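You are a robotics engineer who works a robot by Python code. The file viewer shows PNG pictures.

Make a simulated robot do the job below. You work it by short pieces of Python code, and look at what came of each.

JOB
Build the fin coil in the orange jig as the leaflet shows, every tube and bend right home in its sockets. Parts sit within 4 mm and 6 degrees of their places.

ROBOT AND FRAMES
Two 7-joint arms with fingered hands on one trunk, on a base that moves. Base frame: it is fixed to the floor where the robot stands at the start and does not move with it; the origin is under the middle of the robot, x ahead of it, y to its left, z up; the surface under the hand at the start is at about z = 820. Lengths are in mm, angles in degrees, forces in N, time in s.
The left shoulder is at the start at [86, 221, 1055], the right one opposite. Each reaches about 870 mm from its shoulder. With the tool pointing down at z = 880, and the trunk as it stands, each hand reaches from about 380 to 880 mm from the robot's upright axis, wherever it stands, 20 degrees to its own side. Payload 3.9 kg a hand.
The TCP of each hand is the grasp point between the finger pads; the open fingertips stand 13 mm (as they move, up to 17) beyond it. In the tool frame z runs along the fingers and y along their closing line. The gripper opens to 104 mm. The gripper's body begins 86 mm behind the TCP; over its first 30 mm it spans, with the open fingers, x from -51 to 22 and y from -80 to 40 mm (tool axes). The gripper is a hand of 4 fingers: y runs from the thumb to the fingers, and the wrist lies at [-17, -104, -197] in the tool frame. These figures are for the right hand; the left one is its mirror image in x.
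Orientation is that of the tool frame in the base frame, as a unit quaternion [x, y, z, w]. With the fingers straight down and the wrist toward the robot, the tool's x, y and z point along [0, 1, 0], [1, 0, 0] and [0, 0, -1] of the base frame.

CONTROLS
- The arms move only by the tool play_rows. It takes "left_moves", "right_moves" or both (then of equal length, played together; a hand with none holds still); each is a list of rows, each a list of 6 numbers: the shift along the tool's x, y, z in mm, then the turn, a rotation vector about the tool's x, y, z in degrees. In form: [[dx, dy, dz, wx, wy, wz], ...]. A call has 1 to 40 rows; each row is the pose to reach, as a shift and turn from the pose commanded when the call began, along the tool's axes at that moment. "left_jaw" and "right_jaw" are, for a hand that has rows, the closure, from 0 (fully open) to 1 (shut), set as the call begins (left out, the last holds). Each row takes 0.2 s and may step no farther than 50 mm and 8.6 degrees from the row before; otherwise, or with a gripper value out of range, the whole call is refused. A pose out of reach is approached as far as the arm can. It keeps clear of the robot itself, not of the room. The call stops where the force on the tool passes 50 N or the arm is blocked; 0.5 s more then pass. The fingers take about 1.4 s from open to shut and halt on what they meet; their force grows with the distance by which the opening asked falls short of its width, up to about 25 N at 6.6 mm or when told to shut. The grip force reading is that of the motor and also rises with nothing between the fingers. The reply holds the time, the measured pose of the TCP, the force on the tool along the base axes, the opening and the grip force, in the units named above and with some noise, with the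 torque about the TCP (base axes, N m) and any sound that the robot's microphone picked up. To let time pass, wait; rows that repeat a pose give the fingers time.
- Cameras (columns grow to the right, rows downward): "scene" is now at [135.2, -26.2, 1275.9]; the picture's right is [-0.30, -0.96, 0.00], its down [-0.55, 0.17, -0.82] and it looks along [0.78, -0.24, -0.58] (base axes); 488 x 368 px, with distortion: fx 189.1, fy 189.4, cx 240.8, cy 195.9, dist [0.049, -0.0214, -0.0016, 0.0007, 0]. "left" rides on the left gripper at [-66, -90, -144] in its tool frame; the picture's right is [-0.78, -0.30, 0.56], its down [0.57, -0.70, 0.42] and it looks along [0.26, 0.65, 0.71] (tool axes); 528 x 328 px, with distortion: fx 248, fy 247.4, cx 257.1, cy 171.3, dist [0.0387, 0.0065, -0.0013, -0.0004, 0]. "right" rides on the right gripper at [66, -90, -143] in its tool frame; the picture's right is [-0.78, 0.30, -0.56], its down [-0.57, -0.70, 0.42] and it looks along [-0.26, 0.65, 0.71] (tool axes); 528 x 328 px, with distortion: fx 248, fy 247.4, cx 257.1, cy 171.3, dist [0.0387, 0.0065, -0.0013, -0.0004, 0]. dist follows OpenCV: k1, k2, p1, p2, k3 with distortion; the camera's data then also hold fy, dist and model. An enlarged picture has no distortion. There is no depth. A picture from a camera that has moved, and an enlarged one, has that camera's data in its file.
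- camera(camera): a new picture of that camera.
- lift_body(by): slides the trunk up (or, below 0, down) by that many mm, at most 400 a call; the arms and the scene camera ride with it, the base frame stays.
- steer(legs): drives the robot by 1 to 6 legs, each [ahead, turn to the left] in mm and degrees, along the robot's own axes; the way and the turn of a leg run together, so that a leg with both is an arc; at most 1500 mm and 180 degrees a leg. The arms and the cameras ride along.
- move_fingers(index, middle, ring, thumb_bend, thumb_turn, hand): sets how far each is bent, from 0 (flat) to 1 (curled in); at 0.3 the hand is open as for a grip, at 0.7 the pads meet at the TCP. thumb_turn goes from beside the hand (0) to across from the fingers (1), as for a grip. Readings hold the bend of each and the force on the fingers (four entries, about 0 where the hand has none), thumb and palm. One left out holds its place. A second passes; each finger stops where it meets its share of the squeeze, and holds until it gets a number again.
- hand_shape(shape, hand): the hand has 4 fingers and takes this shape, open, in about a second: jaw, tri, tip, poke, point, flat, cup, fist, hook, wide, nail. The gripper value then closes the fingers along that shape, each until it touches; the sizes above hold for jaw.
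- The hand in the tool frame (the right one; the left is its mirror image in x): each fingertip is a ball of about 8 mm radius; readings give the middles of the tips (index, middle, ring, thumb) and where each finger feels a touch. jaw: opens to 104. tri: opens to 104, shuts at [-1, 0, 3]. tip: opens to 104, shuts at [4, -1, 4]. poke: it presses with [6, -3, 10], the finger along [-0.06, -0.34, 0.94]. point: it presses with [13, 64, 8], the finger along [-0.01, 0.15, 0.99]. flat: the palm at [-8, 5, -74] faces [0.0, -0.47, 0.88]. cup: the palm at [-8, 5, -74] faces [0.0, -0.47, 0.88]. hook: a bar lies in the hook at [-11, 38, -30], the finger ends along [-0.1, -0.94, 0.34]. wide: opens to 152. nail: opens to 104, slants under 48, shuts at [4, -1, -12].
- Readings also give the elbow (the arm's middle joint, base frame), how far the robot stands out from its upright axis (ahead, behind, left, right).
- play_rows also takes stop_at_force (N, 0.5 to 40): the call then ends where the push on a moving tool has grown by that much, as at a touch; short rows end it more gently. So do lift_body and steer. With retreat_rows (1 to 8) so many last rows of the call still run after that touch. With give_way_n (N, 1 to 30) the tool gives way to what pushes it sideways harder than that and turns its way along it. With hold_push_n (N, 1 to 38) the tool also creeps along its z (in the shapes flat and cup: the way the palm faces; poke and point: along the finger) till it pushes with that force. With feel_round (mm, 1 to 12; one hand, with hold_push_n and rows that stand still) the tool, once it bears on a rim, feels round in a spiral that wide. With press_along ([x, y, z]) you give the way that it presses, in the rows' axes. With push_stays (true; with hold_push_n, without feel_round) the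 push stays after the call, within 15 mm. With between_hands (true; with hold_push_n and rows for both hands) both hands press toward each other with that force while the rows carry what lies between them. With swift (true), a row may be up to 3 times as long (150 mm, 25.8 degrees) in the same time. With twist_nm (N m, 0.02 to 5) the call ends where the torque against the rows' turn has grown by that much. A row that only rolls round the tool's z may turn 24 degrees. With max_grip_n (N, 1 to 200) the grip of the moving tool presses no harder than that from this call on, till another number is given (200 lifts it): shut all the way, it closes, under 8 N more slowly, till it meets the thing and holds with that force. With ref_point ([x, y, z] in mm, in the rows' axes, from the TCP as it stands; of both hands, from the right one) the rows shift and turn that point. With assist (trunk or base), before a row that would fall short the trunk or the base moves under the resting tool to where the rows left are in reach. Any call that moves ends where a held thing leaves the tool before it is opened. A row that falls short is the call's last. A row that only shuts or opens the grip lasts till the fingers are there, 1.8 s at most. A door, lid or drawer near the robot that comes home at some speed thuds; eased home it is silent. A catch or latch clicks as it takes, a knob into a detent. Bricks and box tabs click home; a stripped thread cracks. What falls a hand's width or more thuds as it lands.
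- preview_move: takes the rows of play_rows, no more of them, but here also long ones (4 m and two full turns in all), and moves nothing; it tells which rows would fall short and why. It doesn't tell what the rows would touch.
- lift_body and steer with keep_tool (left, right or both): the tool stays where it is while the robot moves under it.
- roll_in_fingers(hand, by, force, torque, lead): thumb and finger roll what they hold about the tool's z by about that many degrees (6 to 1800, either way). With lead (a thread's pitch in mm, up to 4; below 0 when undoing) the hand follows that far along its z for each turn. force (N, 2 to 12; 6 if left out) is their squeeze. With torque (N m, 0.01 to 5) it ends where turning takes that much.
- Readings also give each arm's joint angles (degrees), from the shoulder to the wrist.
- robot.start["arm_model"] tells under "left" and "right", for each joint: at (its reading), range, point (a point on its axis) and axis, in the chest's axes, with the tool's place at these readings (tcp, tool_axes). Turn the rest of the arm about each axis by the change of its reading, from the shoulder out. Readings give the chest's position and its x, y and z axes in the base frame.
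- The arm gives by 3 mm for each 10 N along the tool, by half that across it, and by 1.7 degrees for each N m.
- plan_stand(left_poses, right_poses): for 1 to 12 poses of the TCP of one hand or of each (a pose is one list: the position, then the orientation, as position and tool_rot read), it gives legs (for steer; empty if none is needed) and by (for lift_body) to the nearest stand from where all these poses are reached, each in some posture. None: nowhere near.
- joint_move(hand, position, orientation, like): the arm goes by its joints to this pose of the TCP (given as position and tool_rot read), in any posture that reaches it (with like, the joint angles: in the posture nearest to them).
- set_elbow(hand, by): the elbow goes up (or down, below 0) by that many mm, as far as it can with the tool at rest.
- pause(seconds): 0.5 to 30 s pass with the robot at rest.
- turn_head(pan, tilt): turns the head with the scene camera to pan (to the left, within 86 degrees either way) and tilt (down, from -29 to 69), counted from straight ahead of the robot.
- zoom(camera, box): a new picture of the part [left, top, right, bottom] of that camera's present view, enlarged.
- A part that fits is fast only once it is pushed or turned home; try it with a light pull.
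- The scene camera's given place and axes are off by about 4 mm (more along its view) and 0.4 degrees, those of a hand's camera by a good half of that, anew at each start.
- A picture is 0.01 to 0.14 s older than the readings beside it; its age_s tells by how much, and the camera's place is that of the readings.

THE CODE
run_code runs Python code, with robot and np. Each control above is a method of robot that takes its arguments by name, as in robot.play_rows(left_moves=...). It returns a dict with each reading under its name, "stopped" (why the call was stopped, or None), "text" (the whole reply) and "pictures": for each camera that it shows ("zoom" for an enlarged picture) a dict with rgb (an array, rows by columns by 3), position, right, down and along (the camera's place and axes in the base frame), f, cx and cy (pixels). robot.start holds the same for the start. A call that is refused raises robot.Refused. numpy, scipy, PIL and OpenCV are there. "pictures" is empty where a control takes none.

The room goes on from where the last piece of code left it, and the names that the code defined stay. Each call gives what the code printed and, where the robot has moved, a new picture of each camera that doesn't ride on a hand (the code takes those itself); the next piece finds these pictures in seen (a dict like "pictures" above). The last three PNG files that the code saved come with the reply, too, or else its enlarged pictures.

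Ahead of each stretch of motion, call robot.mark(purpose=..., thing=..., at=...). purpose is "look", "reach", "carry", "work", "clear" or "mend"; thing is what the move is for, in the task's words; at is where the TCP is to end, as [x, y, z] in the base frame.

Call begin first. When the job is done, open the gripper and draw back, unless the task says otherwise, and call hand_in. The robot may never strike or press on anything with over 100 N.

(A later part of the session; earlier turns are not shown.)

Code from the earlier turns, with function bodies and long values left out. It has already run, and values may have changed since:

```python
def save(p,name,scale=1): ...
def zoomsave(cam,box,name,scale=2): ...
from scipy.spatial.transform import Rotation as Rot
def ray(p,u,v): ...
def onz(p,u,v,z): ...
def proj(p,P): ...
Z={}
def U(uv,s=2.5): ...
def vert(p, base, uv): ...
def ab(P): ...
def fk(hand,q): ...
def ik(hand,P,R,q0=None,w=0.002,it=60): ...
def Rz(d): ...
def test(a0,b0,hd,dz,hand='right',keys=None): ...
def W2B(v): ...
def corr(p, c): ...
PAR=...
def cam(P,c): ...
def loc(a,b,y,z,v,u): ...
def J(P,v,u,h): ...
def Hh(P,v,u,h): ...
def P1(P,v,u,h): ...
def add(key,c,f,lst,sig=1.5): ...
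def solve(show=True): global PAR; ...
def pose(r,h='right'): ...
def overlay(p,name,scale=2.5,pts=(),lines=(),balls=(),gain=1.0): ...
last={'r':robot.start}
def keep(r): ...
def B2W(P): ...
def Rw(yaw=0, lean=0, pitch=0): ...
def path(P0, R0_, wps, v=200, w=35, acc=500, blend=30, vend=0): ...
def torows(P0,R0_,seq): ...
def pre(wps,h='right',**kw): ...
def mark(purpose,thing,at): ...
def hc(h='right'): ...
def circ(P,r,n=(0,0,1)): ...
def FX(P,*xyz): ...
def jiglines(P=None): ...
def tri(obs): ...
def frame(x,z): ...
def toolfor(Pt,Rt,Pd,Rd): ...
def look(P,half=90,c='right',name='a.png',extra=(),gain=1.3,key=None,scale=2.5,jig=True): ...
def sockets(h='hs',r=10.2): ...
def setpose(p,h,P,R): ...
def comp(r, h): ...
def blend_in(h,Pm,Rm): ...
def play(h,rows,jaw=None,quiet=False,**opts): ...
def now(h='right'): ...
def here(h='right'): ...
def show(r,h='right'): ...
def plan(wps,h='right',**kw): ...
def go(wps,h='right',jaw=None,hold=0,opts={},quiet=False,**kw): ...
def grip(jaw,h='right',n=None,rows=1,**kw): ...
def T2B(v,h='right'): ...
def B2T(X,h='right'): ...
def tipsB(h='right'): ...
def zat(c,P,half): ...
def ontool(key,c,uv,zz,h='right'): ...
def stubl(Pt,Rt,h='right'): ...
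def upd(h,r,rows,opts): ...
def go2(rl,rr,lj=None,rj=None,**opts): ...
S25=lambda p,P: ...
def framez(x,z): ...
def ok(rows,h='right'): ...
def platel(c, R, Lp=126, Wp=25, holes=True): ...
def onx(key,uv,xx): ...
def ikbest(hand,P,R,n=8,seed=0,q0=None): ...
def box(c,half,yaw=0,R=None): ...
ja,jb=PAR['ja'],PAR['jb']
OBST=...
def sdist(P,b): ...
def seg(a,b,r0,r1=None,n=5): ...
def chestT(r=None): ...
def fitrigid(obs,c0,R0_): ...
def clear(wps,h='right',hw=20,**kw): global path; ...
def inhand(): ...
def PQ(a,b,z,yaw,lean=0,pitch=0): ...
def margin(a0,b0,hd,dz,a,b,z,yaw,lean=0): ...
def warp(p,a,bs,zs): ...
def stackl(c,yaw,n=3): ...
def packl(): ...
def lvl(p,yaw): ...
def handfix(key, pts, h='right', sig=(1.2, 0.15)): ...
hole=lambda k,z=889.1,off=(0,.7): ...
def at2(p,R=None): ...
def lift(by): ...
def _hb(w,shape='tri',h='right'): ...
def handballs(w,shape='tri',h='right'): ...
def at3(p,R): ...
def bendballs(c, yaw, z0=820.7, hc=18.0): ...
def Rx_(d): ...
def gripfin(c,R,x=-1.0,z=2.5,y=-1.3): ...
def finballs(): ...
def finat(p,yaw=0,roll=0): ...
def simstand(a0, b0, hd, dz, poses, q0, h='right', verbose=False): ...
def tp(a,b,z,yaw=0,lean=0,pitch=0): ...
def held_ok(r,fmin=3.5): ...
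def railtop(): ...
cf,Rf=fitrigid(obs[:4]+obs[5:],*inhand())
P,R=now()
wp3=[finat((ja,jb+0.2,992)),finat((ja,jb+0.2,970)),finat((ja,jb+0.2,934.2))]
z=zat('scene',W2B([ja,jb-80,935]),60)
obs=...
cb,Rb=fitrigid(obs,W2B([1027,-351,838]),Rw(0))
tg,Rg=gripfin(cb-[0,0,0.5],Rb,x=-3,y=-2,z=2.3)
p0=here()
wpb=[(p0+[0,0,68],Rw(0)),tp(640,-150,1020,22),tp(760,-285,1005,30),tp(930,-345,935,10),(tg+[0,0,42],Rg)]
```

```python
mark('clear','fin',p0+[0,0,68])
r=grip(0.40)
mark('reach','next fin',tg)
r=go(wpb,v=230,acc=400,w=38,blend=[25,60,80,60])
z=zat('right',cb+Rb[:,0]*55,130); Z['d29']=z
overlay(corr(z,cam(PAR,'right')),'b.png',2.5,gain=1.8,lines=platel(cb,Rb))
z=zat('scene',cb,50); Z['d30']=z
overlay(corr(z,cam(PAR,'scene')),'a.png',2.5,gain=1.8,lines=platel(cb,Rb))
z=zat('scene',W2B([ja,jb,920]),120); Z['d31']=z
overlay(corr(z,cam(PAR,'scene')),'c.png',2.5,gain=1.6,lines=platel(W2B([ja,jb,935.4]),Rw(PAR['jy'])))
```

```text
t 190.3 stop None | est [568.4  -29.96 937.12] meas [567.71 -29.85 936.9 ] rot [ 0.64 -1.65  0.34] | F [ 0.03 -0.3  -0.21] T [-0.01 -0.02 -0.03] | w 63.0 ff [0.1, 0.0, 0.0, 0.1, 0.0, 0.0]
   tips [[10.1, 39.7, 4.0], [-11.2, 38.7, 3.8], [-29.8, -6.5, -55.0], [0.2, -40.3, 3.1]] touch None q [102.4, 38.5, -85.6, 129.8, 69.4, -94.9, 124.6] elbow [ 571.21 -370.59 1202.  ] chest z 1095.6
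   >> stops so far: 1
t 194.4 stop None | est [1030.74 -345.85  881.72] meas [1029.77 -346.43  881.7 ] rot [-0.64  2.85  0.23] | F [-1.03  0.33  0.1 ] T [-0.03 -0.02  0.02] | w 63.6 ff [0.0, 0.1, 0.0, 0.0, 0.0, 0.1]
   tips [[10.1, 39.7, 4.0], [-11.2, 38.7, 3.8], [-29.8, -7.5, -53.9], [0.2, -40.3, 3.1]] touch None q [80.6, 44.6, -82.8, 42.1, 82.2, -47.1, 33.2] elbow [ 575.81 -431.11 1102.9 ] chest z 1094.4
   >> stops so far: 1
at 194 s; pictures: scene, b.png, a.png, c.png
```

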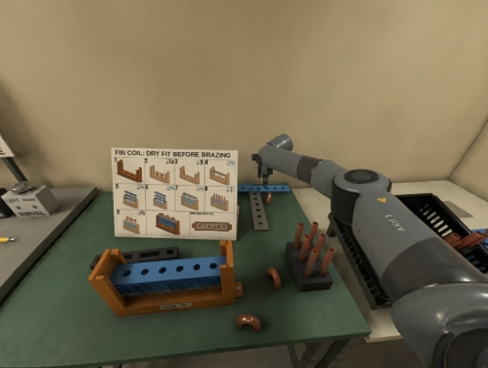

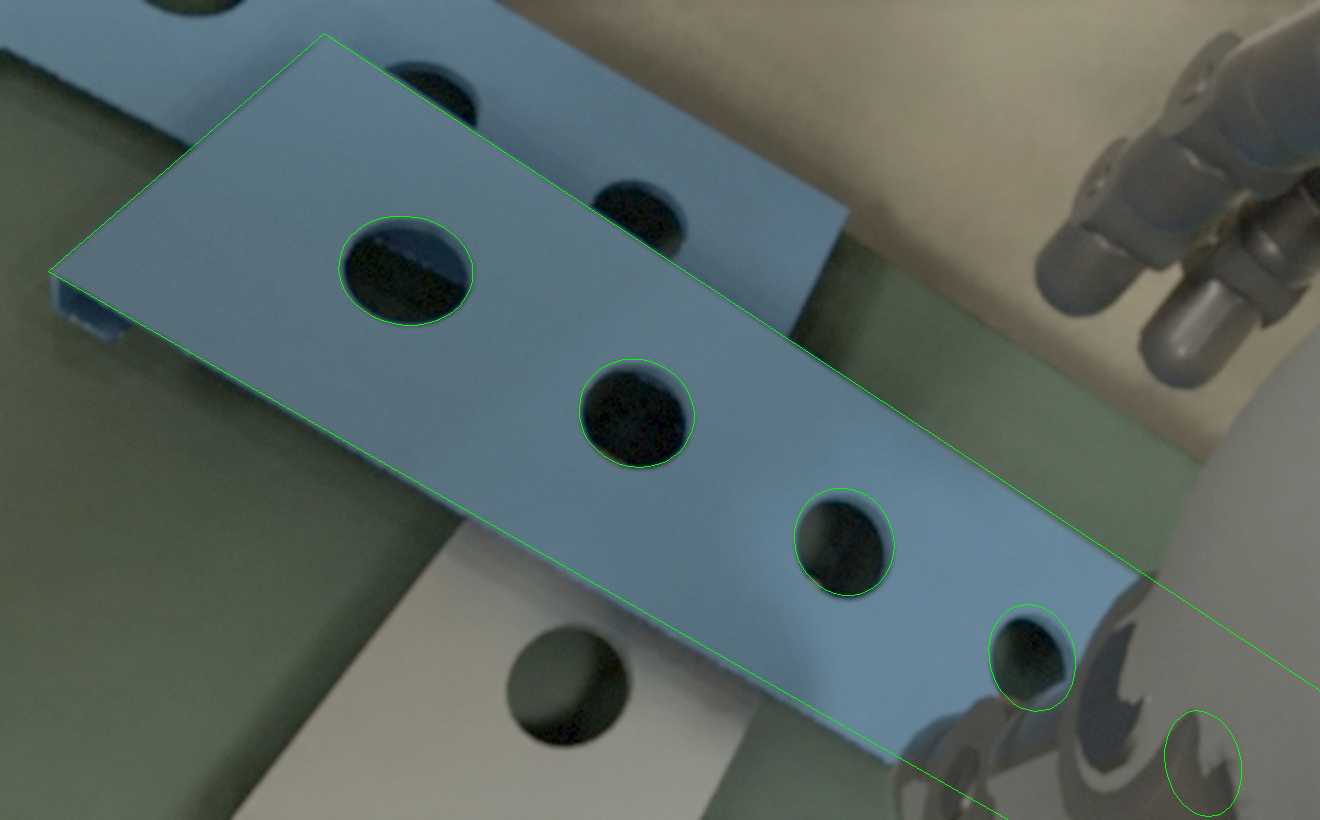

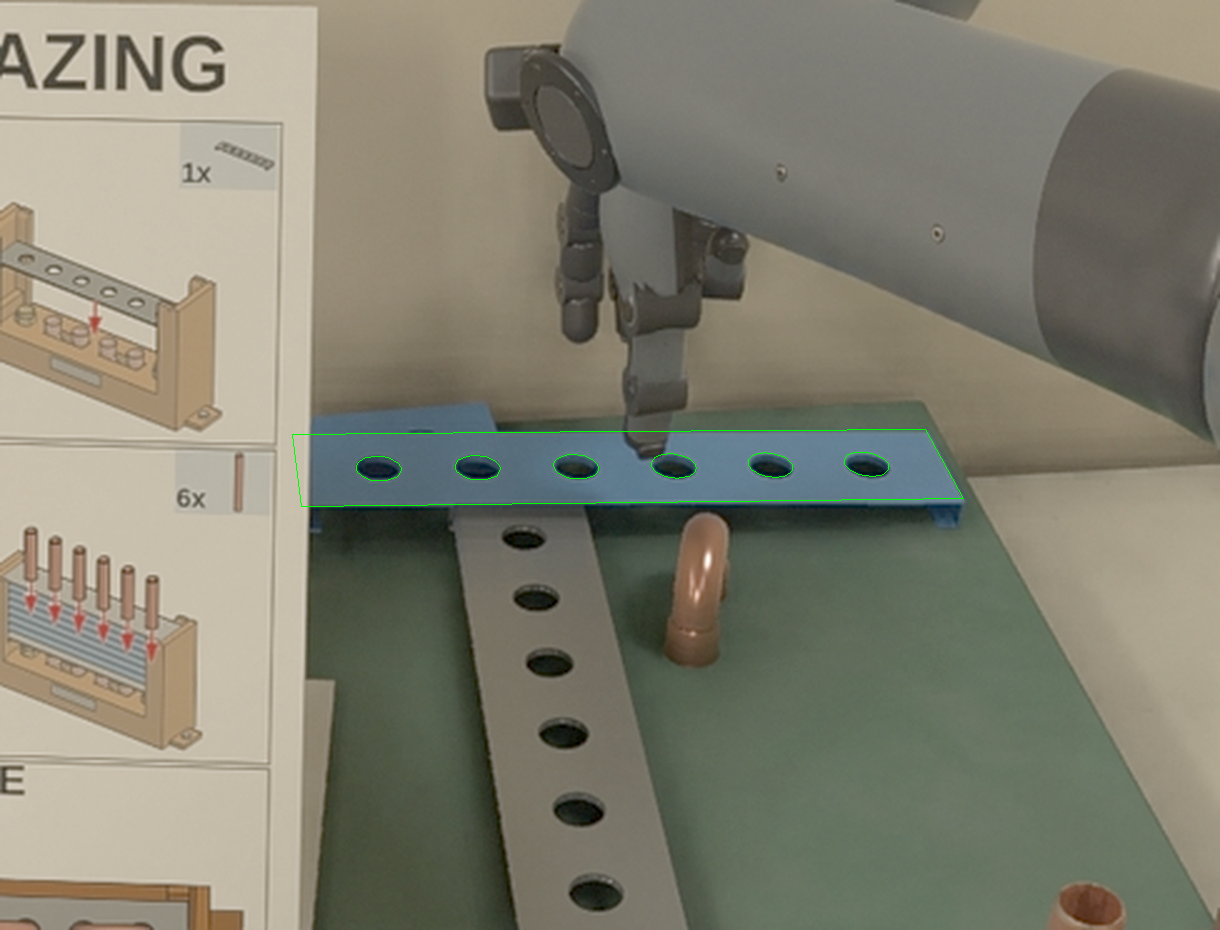

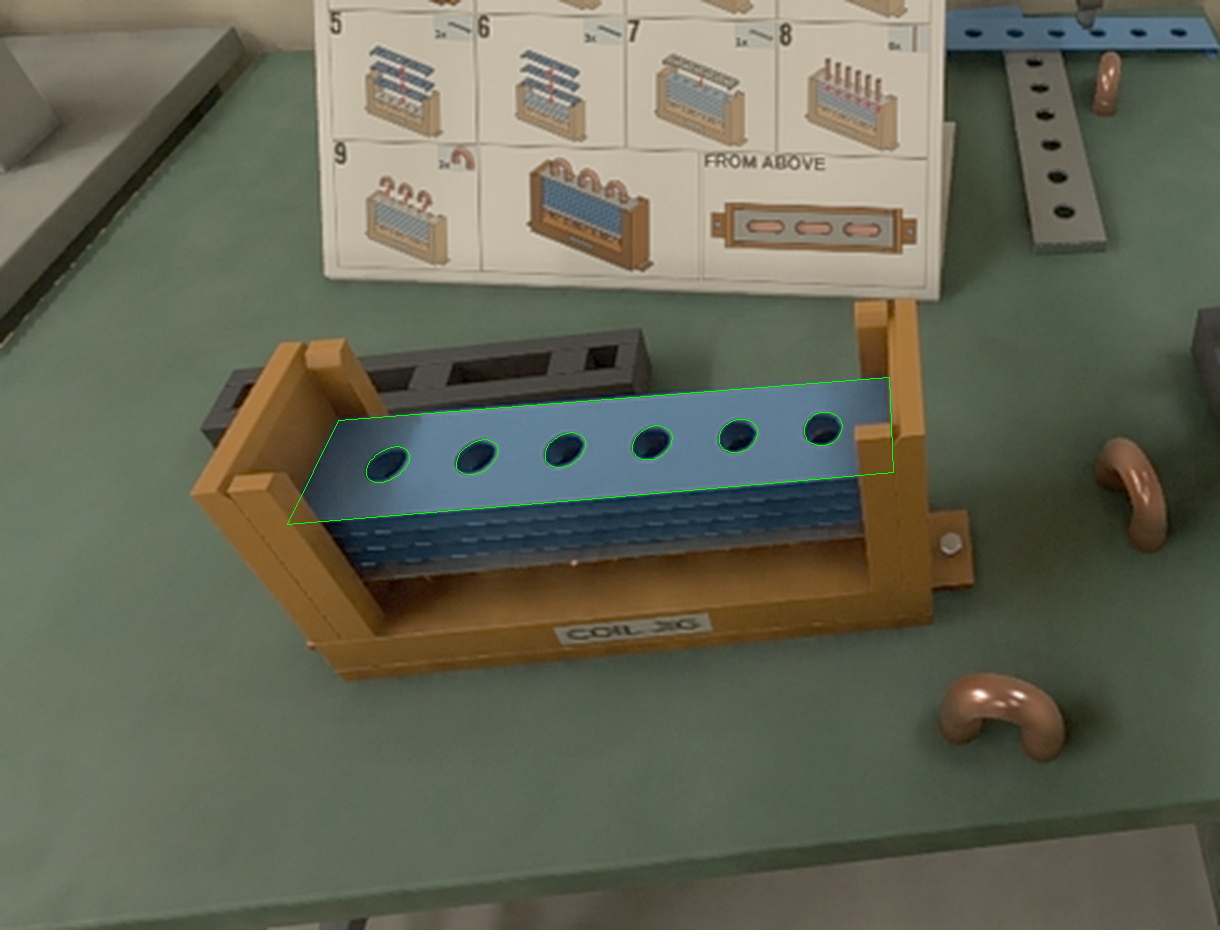

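```python
tg,Rg=gripfin(cb-[0,0,0.4],Rb,x=-1.5,y=-1.8,z=2.3)
mark('reach','fin',tg)
r=go([(tg+[0,0,20],Rg),(tg,Rg)],v=70,acc=200,blend=5)
if r['stopped'] is None and np.linalg.norm(r['right_contact_force'])<2:
    r=grip(0.62,n=5.0,rows=7)
    if held_ok(r):
        P,R=now(); PtP=R.T@(cb-P); RtP=R.T@Rb; c0=B2W(cb); print(PtP)
        mark('carry','fin',finat((ja,jb,997))[0])
        r=go([finat(c0+[-1,0,16],0,0)],v=30,acc=60,w=20)
z=zat('right',T2B([45,0,2]),130); Z['d32']=z
overlay(corr(z,cam(PAR,'right')),'b.png',2.5,gain=1.6,lines=platel(*inhand()))
```

```text
t 196.3 stop None | est [1030.22 -347.36  840.39] meas [1029.85 -346.72  840.6 ] rot [-0.67  2.78  0.28] | F [-0.36 -0.2   0.2 ] T [-0.02  0.02 -0.02] | w 63.6 ff [0.1, 0.1, 0.0, 0.1, 0.0, 0.0]
   tips [[10.1, 39.7, 4.0], [-11.2, 38.7, 3.8], [-29.8, -7.5, -53.9], [0.2, -40.3, 3.1]] touch None q [77.1, 42.5, -82.7, 40.1, 80.6, -43.6, 33.6] elbow [ 575.49 -427.77 1082.4 ] chest z 1094.4
   >> stops so far: 1
t 198.3 stop None | est [1030.02 -347.4   840.47] meas [1029.77 -346.43  840.6 ] rot [-0.66  2.84  0.26] | F [-0.03 -0.07  0.32] T [ 0.01 -0.04 -0.01] | w 46.0 ff [2.2, 2.5, 0.0, 0.1, 4.6, 0.0]
   tips [[10.0, 31.4, 3.4], [-10.8, 30.0, 3.7], [-29.5, -6.0, -63.3], [0.1, -32.6, 2.4]] touch [[10.2, 25.2, 4.2], [-11.1, 24.7, 3.7], None, [-0.2, -24.3, 3.4]] q [77.1, 42.5, -82.7, 40.1, 80.6, -43.6, 33.6] elbow [ 580.08 -426.37 1084.8 ] chest z 1094.4
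   >> stops so far: 1
[-1.18 -1.29  2.15]
t 199.8 stop None | est [1029.33 -347.24  856.28] meas [1029.45 -347.88  856.4 ] rot [-0.74  0.18  0.1 ] | F [-0.32 -0.71 -0.2 ] T [-0.01  0.01 -0.01] | w 46.0 ff [2.1, 2.5, 0.0, 0.0, 4.6, 0.0]
   tips [[10.0, 31.4, 3.4], [-11.2, 31.2, 4.2], [-29.5, -6.0, -63.3], [0.1, -32.6, 2.4]] touch [[9.1, 24.8, 4.1], [-11.3, 23.4, 4.3], None, [-0.7, -24.9, 3.4]] q [78.6, 43.3, -83.7, 42.1, 78.1, -45.8, 35.5] elbow [ 578.77 -429.45 1088.9 ] chest z 1094.4
   >> stops so far: 1
at 200 s; pictures: scene, b.png
```

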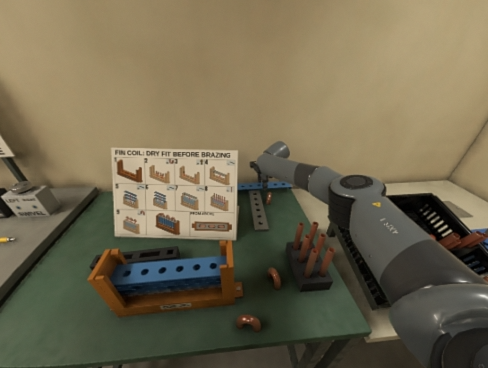

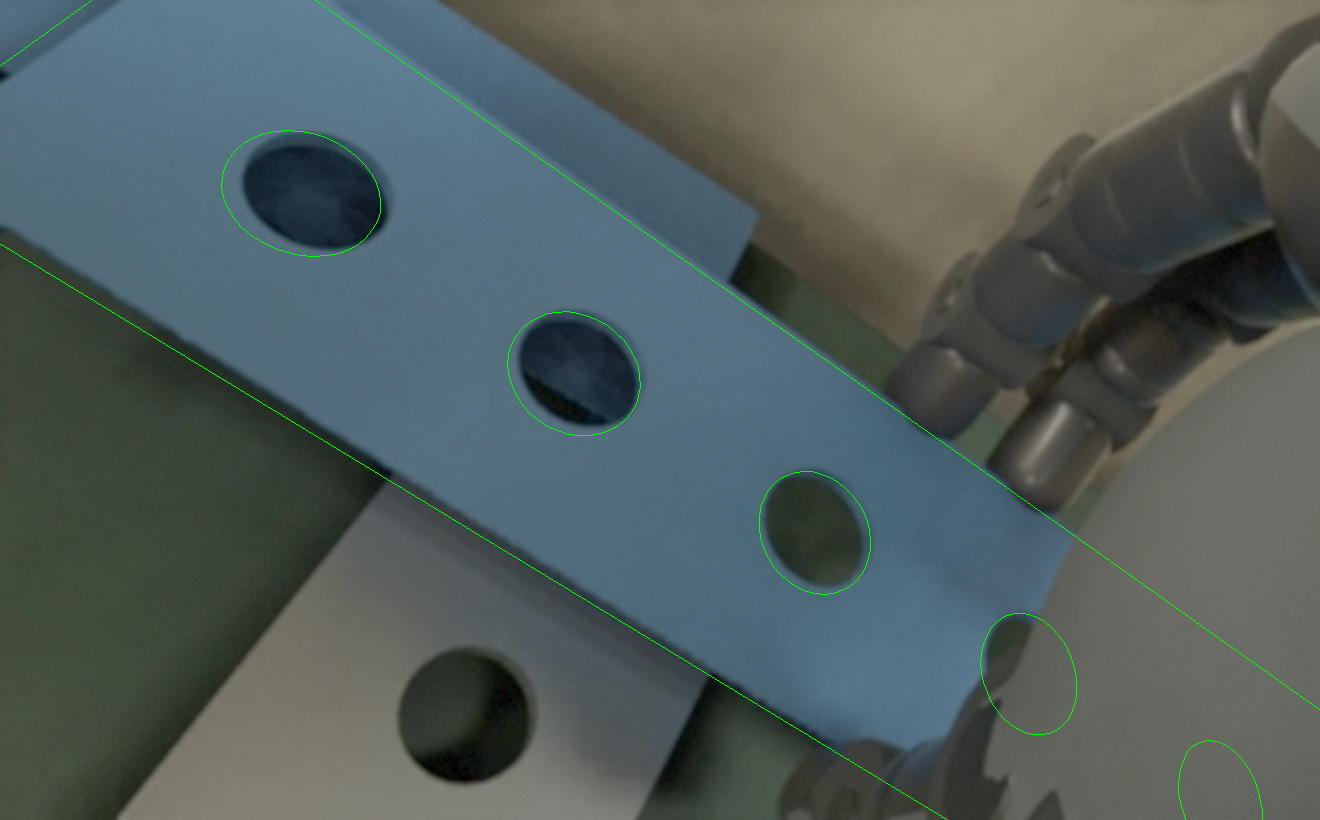

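```python
wpc=[finat(c0+[-3,-4,48]),finat((975,-374,940),8),finat((830,-367,1012),33),finat((735,-275,1016),35),finat((640,-160,1016),22),finat((ja,jb,1012)),finat((ja,jb,998))]
kw=dict(v=180,acc=180,w=32,blend=[15,60,60,60,60,12])
if clear(wpc,hw=32,held=finballs(),lim=18,**kw):
    r=go(wpc,**kw)
    z=zat('scene',W2B([ja,jb-100,975]),40); Z['d33']=z
    overlay(corr(z,cam(PAR,'scene')),'a.png',2.5,gain=1.6,lines=platel(*inhand())+platel(W2B([ja,jb,935.4]),Rw(PAR['jy']))[1:])
    z=zat('right',W2B([ja,jb+70,985]),130); Z['d34']=z
    overlay(corr(z,cam(PAR,'right')),'b.png',2.5,gain=1.6,lines=platel(*inhand())+platel(W2B([ja,jb,935.4]),Rw(PAR['jy']))[1:])
```

```text
25 rows; near: {('wall', 'middle'): (12.6, 0), ('bend3', 'thumb'): (9.6, 0), ('lowfin', 'held'): (13.8, 0), ('wallL', 'held'): (8.8, 24), ('wallR', 'held'): (8.8, 24), ('rail11', 'held'): (9.0, 24), ('rail1-1', 'held'): (9.0, 24), ('rail-11', 'held'): (9.0, 24), ('rail-1-1', 'held'): (9.0, 24)} | end q [104.  43. -77. 132.  74. -99. 121.]
t 205.1 stop None | est [568.27 -40.88 999.03] meas [568.27 -41.43 998.3 ] rot [-0.86  0.01 -0.2 ] | F [-0.85  0.07 -1.3 ] T [ 0.01 -0.02 -0.02] | w 45.5 ff [2.1, 2.3, 0.0, 0.0, 4.4, 0.0]
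   tips [[10.0, 31.4, 3.4], [-11.2, 29.9, 3.5], [-29.5, -6.0, -63.3], [0.1, -32.6, 2.4]] touch [[10.1, 25.3, 3.6], [-11.1, 24.5, 3.6], None, [-1.2, -24.6, 3.5]] q [104.9, 44.0, -77.9, 132.7, 74.6, -97.9, 121.0] elbow [ 561.45 -393.81 1227.  ] chest z 1094.2
   >> stops so far: 1
at 205 s; pictures: scene, a.png, b.png
```

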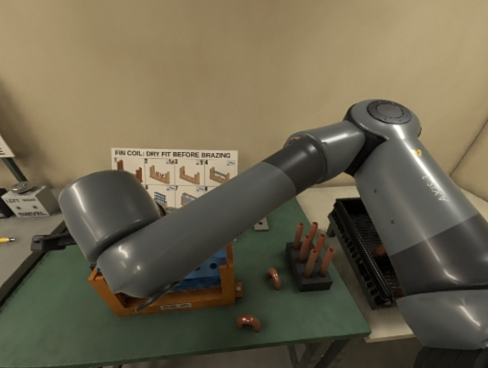

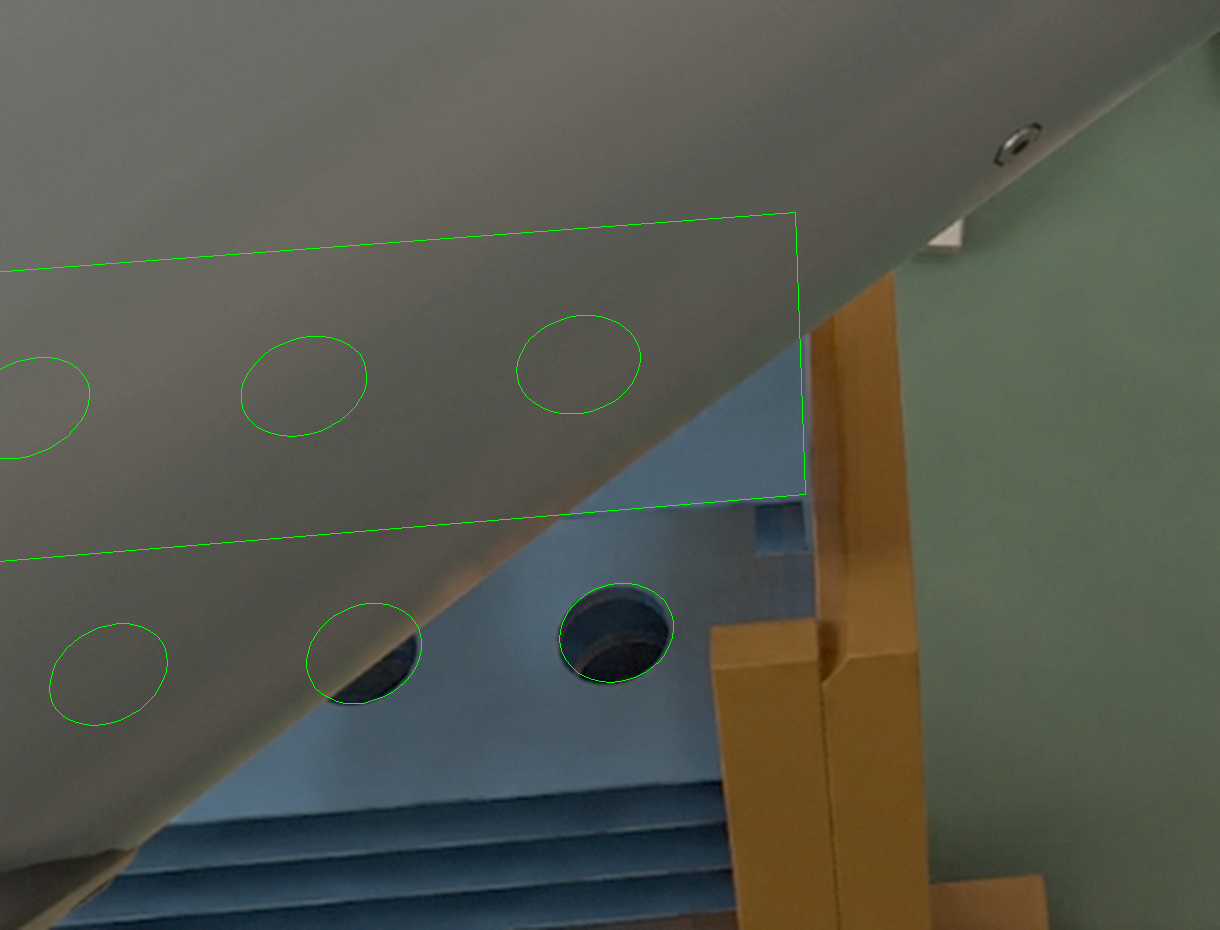

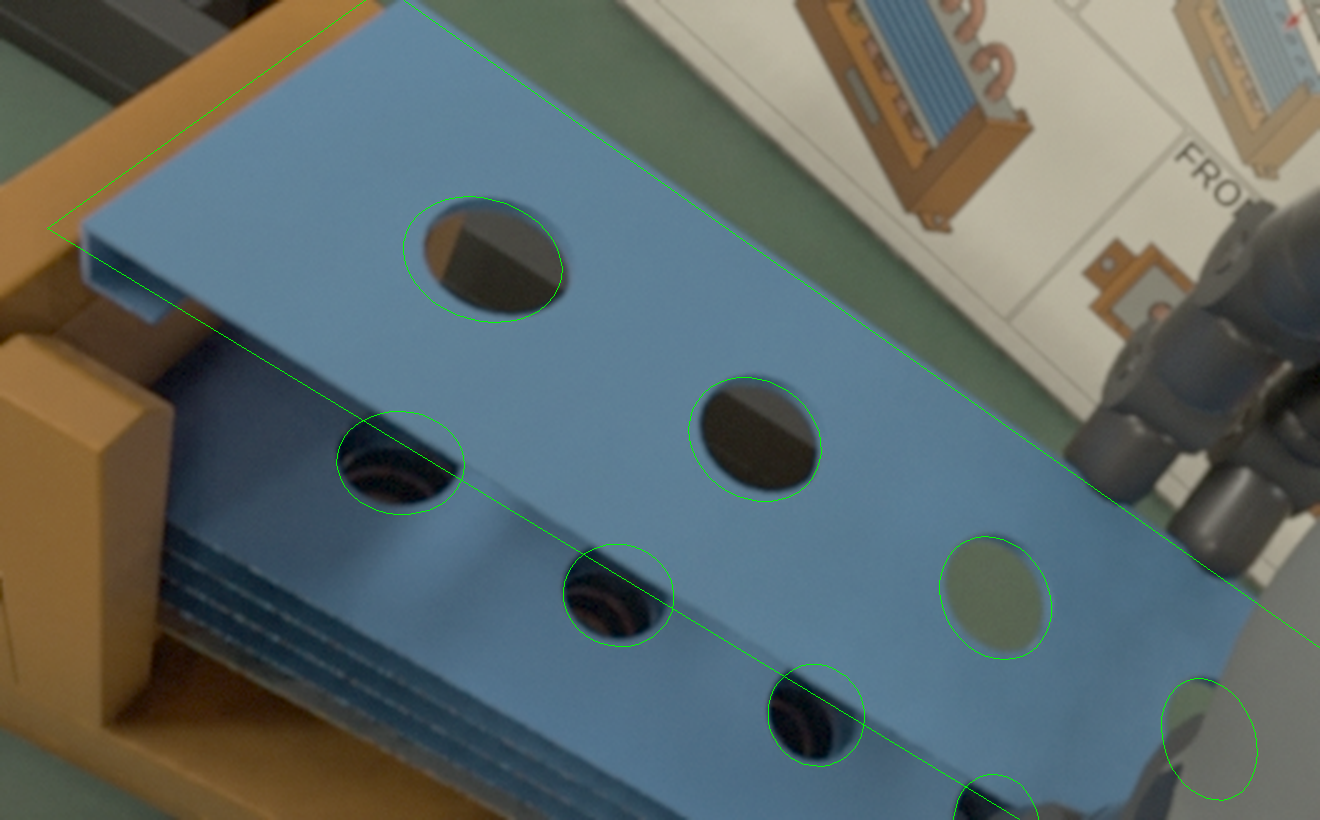

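```python
obs=[('d34','right',(497,257),(95,0,0)),('d34','right',(762,432),(57,0,0)),('d34','right',(996,594),(19,0,0)),('d34','right',(81,221),(126,-25,0)),('d34','right',(409,0),(126,25,0)),
('d33','scene',(806,498),(-126,-25,0))]
cf,Rf=fitrigid(obs,*inhand()); P,R=now()
print(B2W(cf),Rot.from_matrix(Rw(0).T@Rf).as_rotvec(degrees=True)); print(R.T@(cf-P),Rot.from_matrix(R.T@Rf).as_rotvec(degrees=True))
PtP=R.T@(cf-P); RtP=R.T@Rf
if np.linalg.norm(B2W(cf)[:2]-[ja,jb])<2.5 and Rot.from_matrix(Rw(0).T@Rf).magnitude()<np.radians(3):
    wp3=[finat((ja,jb+0.2,992)),finat((ja,jb+0.2,975)),finat((ja,jb+0.2,945.8))]
    mark('carry','fin',wp3[-1][0])
    r=go(wp3,v=40,acc=100,w=10,blend=3,opts=dict(stop_at_force=2.5))
    print(B2W(inhand()[0]))
    z=zat('right',W2B([ja,jb+70,947]),130); Z['d35']=z
    overlay(corr(z,cam(PAR,'right')),'b.png',2.5,gain=1.6,lines=platel(W2B([ja,jb,947]),Rw(PAR['jy'])))
```

```text
rms px 1.4372602868469506
[568.32 -42.44 995.18] [ 1.38 -1.14  1.15]
[-1.56 -0.01  3.86] [ 2.24 -1.15  1.35]
t 208.3 stop None | est [566.42 -40.21 950.3 ] meas [565.15 -39.2  951.  ] rot [-2.19  1.21 -1.39] | F [ 0.34 -0.11  1.9 ] T [ 0.    0.03 -0.01] | w 45.8 ff [2.4, 2.6, 0.0, 0.0, 4.6, 0.0]
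   tips [[10.0, 31.4, 3.4], [-10.7, 30.8, 4.4], [-29.5, -6.0, -63.3], [0.1, -32.6, 2.4]] touch [[9.5, 24.7, 3.2], [-11.1, 24.8, 3.6], None, [-1.2, -24.5, 2.8]] q [101.2, 42.4, -85.0, 135.2, 64.6, -94.7, 125.6] elbow [ 570.22 -393.62 1201.7 ] chest z 1095.3
   >> stops so far: 1
[566.59 -41.68 946.41]
at 208 s; pictures: scene, b.png
```

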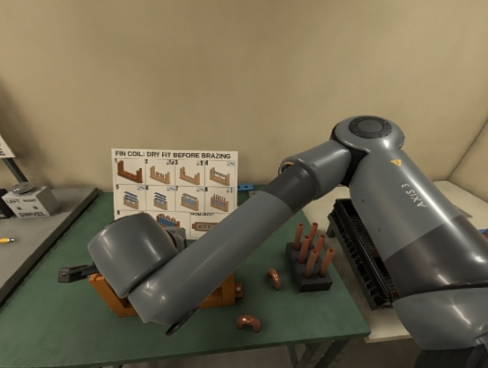

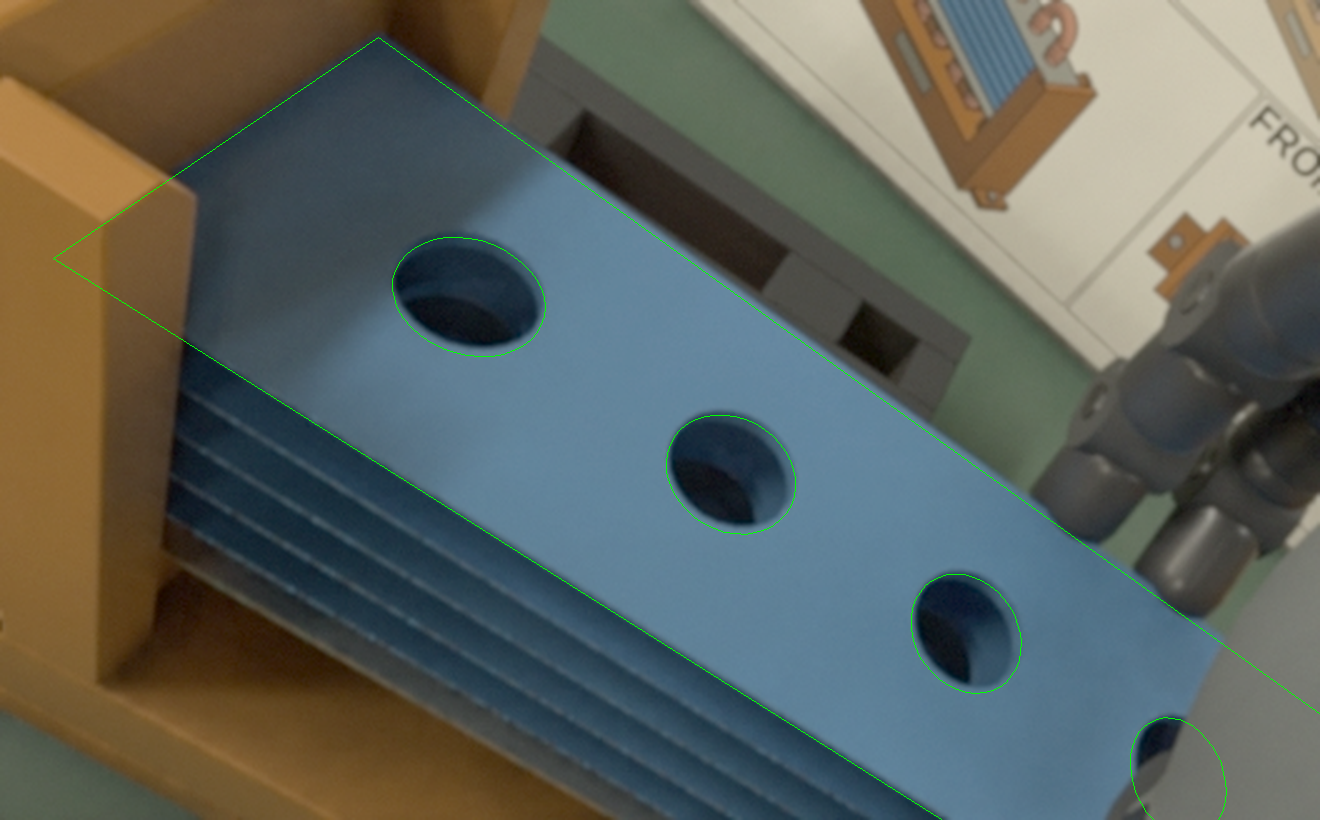

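```python
OBST['coil']=(np.array([ja,jb,912.]),np.array([25,126,35.]),np.eye(3))
p0=here(); Rk=Rw(6,0,-12); Gk=np.array([6.45,-0.45,2.95])
def atk(p,R=None): R=Rk if R is None else R; return (np.array(p,float)-B2W(R@Gk),R)
wpb=[(p0+[0,0,58],Rw(0)),tp(640,-150,1020,22),tp(760,-285,1005,30),tp(920,-325,935,14,0,-6),atk((990,-305,880))]
kw=dict(v=230,acc=400,w=38,blend=[25,60,80,60])
if clear(wpb,hw=39,lim=20,**kw) and clear(wpb+[atk((993,-304.5,833)),atk((943,-302.5,833)),atk((1061.4,-273.4,850)),atk((1061.4,-273.4,833))],hw=8,shape='tip',lim=25,skip=('table','plate2','lowfin','coil'),v=300,acc=3000,blend=0):
    mark('clear','fin',p0+[0,0,58])
    r=grip(0.40)
    mark('mend','grey end plate',atk((993,-304.5,833))[0])
    r=go(wpb,**kw)
    r=keep(robot.hand_shape(shape='poke',hand='right')); show(r)
    z=zat('right',W2B([1030,-280,835]),120); Z['d36']=z
    P,R=now()
    overlay(corr(z,cam(PAR,'right')),'b.png',2.5,gain=1.8,lines=[circ(W2B(p),8.3,[0,0,1]) for p in ([993,-304.5,832.2],[1061.4,-273.4,832.3],[1059.5,-235.9,832.3])],balls=[(P+R@np.array(r['right_fingertips'][0]),7.5)])
    z=zat('scene',W2B([1000,-300,860]),50); Z['d37']=z
    overlay(corr(z,cam(PAR,'scene')),'a.png',2.5,gain=1.8,lines=[circ(W2B(p),8.3,[0,0,1]) for p in ([993,-304.5,832.2],[1061.4,-273.4,832.3],[1059.5,-235.9,832.3])],balls=[(P+R@np.array(r['right_fingertips'][0]),7.5)])
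```

```text
17 rows; near: {('coil', 'thumb'): (7.2, 0), ('coil', 'index'): (7.6, 0), ('coil', 'middle'): (7.8, 0), ('leaflet', 'cam'): (5.0, 16)} | end q [ 74.  61. -83.  77.  51. -40.  62.]
17 rows; near: {('leaflet', 'cam'): (1.1, 14), ('bend3', 'thumb'): (21.3, 13), ('bend3', 'ring'): (7.9, 13), ('bend3', 'middle'): (22.4, 13), ('wall', 'index'): (11.0, 16), ('wall', 'ring'): (9.1, 16), ('wall', 'palm'): (18.0, 16), ('wall', 'middle'): (6.2, 16)} | end q [ 77.  32. -86.  31.  72. -31.  37.]
t 209.8 stop None | est [566.43 -39.78 948.99] meas [565.86 -39.51 947.9 ] rot [-2.21  1.25 -1.46] | F [0.11 0.   0.52] T [-0.02  0.02  0.  ] | w 62.1 ff [0.1, 0.0, 0.0, 0.0, 0.0, 0.0]
   tips [[10.1, 39.0, 4.1], [-11.1, 38.5, 4.4], [-30.4, -7.0, -53.2], [-0.3, -40.2, 2.7]] touch None q [101.2, 42.3, -85.2, 135.2, 64.4, -94.7, 125.6] elbow [ 569.96 -390.47 1202.9 ] chest z 1095.3
   >> stops so far: 1
!! off estimate [-0.96 -3.66 -0.72] [-0.06  0.05 -0.38]
t 213.8 stop None | est [ 989.1  -315.64  882.57] meas [ 988.73 -313.64  884.2 ] rot [-11.96   0.47  -5.54] | F [-0.25  0.14  1.  ] T [-0.01 -0.02  0.01] | w 62.2 ff [0.0, 0.0, 0.0, 0.0, 0.0, 0.0]
   tips [[10.1, 39.0, 4.1], [-11.1, 38.5, 4.4], [-30.4, -7.0, -53.2], [-0.3, -40.2, 2.7]] touch None q [73.8, 61.7, -83.3, 77.9, 50.5, -40.1, 62.4] elbow [ 544.56 -518.89 1106.  ] chest z 1094.8
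   >> stops so far: 1
t 215.4 stop None | est [ 989.1  -315.64  882.57] meas [ 988.35 -314.89  883.5 ] rot [-11.96   0.47  -5.54] | F [-1.   -0.49  0.3 ] T [0. 0. 0.] | w 0.0 ff [0.0, 0.1, 0.0, 0.1, 0.0, 0.0]
   tips [[6.3, -7.6, -0.3], [-11.1, -3.8, -39.8], [-29.9, -6.4, -50.1], [17.7, 3.4, -34.5]] touch None q [73.8, 61.7, -83.3, 77.8, 50.4, -40.1, 62.4] elbow [ 545.82 -516.35 1106.9 ] chest z 1094.8
   >> stops so far: 1
at 215 s; pictures: scene, b.png, a.png
```

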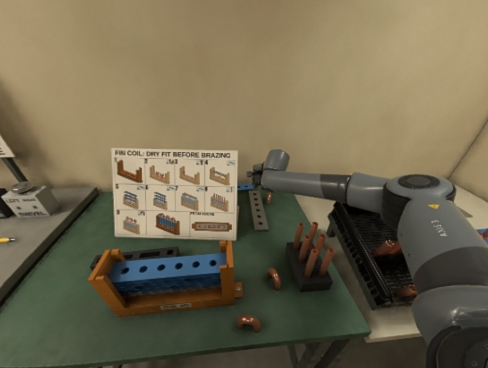

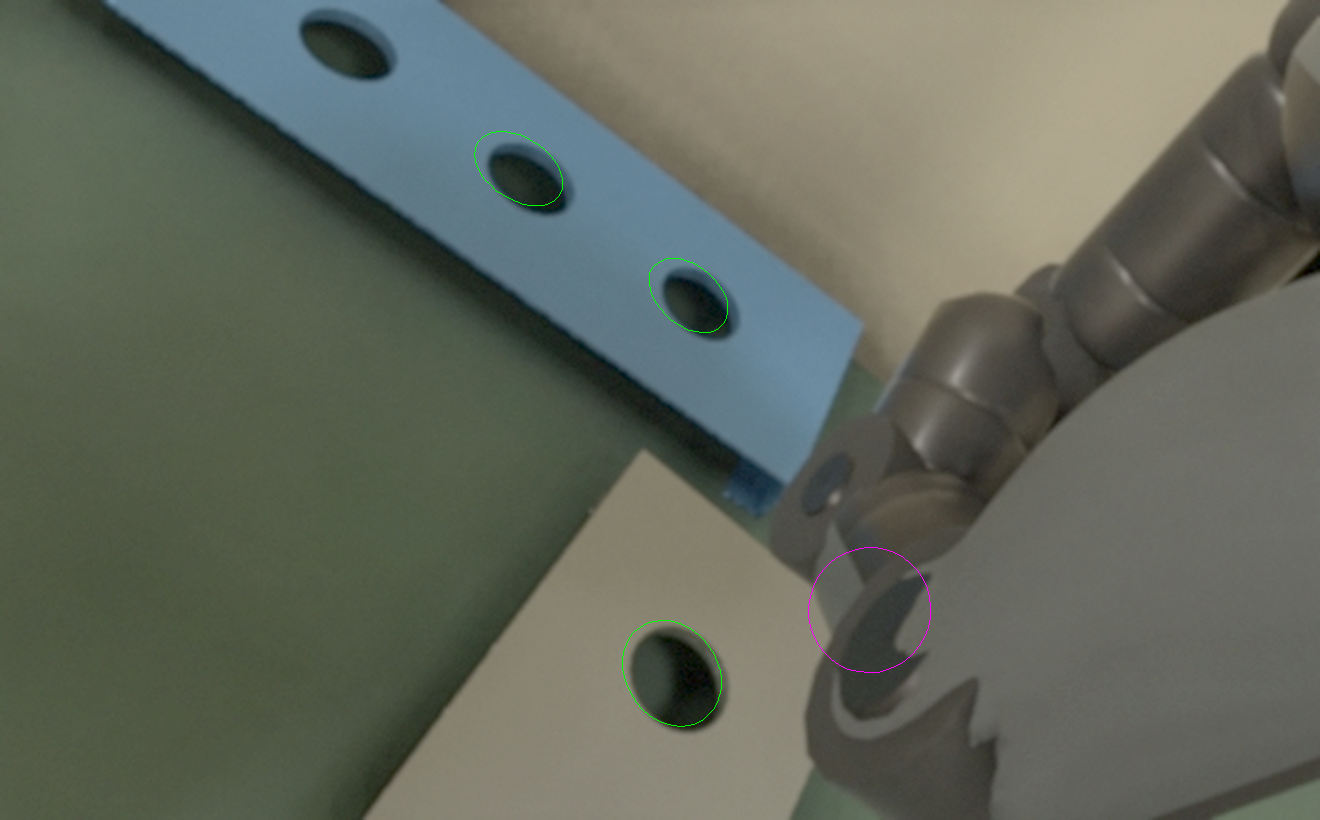

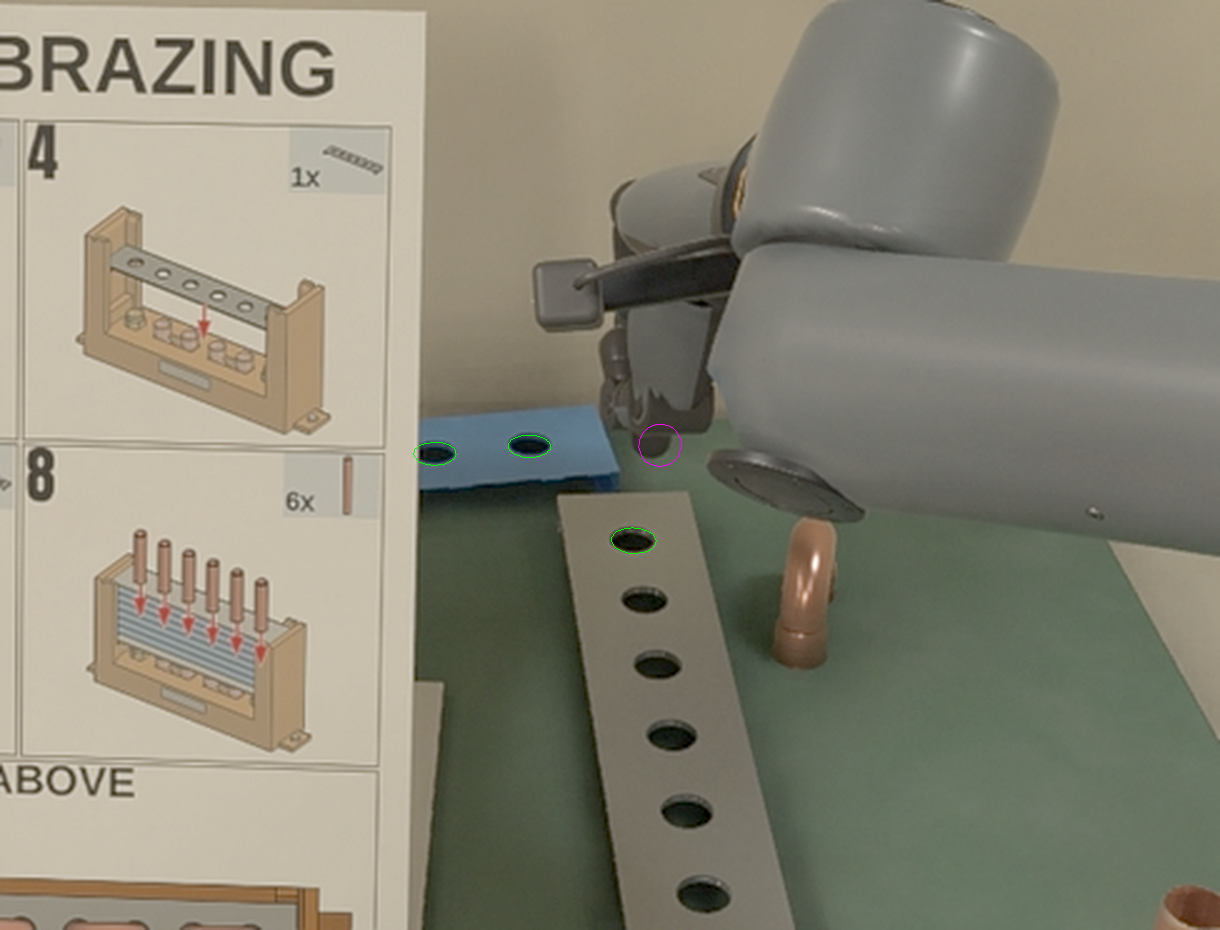

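```python
handfix('d36',[((680,677),W2B([992.6,-304.2,832.2])),((699,301),W2B([1061.4,-273.4,832.3])),((529,175),W2B([1059.5,-235.9,832.3]))],sig=(2.5,.15))
print(here())
Gk=np.array(last['r']['right_fingertips'][0]); Rk=Rw(19,0,-12)
wpk=[atk((992.6,-304.2,850)),atk((992.6,-304.2,833)),atk((940,-302.2,833))]
clear(wpk,hw=8,shape='tip',lim=30,skip=('table','plate2','lowfin','coil'),v=100,acc=3000,blend=0)
```

```text
hand shift [-0.76  1.84  0.48] [0.01 0.   0.04] rms 0.6749274349544432
[ 988.33 -313.8   883.04]
6 rows; near: {('leaflet', 'cam'): (19.2, 0), ('bend3', 'thumb'): (15.0, 4), ('bend3', 'ring'): (11.1, 5), ('bend3', 'middle'): (21.6, 5)} | end q [ 68.  66. -84.  85.  49. -29.  55.]
at 215 s; pictures: scene
```

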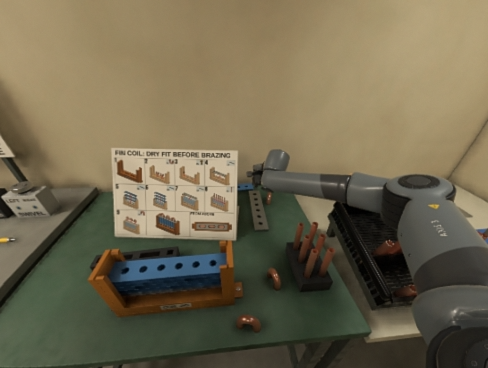

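```python
mark('mend','grey end plate',wpk[1][0])
r=go([atk((992.6,-304.2,862),Rw(16,0,-12)),atk((992.6,-304.2,845))],v=90,acc=300,w=30,blend=10)
Gk=np.array(r['right_fingertips'][0])
r=go([atk((992.6,-304.2,833.0))],v=25,opts=dict(stop_at_force=2))
print(B2W(T2B(r['right_fingertips'][0])))
P,R=now()
z=zat('scene',W2B([1000,-300,850]),40); Z['d37']=z
overlay(corr(z,cam(PAR,'scene')),'a.png',2.5,gain=1.8,lines=[circ(W2B(p),8.3,[0,0,1]) for p in ([992.6,-304.2,832.2],)],balls=[(P+R@np.array(r['right_fingertips'][0]),7.5)])
z=zat('right',W2B([1000,-295,835]),70); Z['d36']=z
overlay(corr(z,cam(PAR,'right')),'b.png',2.5,gain=1.8,lines=[circ(W2B(p),8.3,[0,0,1]) for p in ([992.6,-304.2,832.2],[1061.4,-273.4,832.3],[1059.5,-235.9,832.3])],balls=[(P+R@np.array(r['right_fingertips'][0]),7.5)])
```

```text
t 216.9 stop None | est [1002.32 -308.23  846.58] meas [1002.29 -308.67  847.2 ] rot [-11.99   1.9  -19.05] | F [-0.44  0.81 -0.7 ] T [ 0.03 -0.01  0.04] | w 0.0 ff [0.0, 0.1, 0.0, 0.0, 0.0, 0.0]
   tips [[6.7, -12.4, -2.3], [-11.4, -3.5, -46.4], [-29.9, -6.9, -54.2], [16.3, -1.1, -34.0]] touch None q [72.7, 57.4, -84.6, 68.3, 66.5, -27.2, 37.6] elbow [ 554.62 -502.23 1088.7 ] chest z 1094.8
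   >> stops so far: 1
t 218.2 stop None | est [1007.01 -306.55  833.01] meas [1007.97 -307.07  832.6 ] rot [-11.97   1.92 -19.03] | F [-0.62  0.35  0.1 ] T [-0.01 -0.02 -0.04] | w 0.0 ff [0.3, 0.0, 0.0, 0.0, 0.1, 0.0]
   tips [[6.7, -12.4, -2.3], [-11.4, -3.5, -46.4], [-29.9, -6.9, -54.2], [16.3, -1.1, -34.0]] touch [[1.9, -4.8, 0.6], None, None, None] q [71.8, 55.0, -84.7, 65.3, 66.6, -26.1, 36.9] elbow [ 557.44 -492.71 1081.4 ] chest z 1094.8
   >> stops so far: 1
[ 992.91 -304.34  832.66]
at 218 s; pictures: scene, a.png, b.png
```

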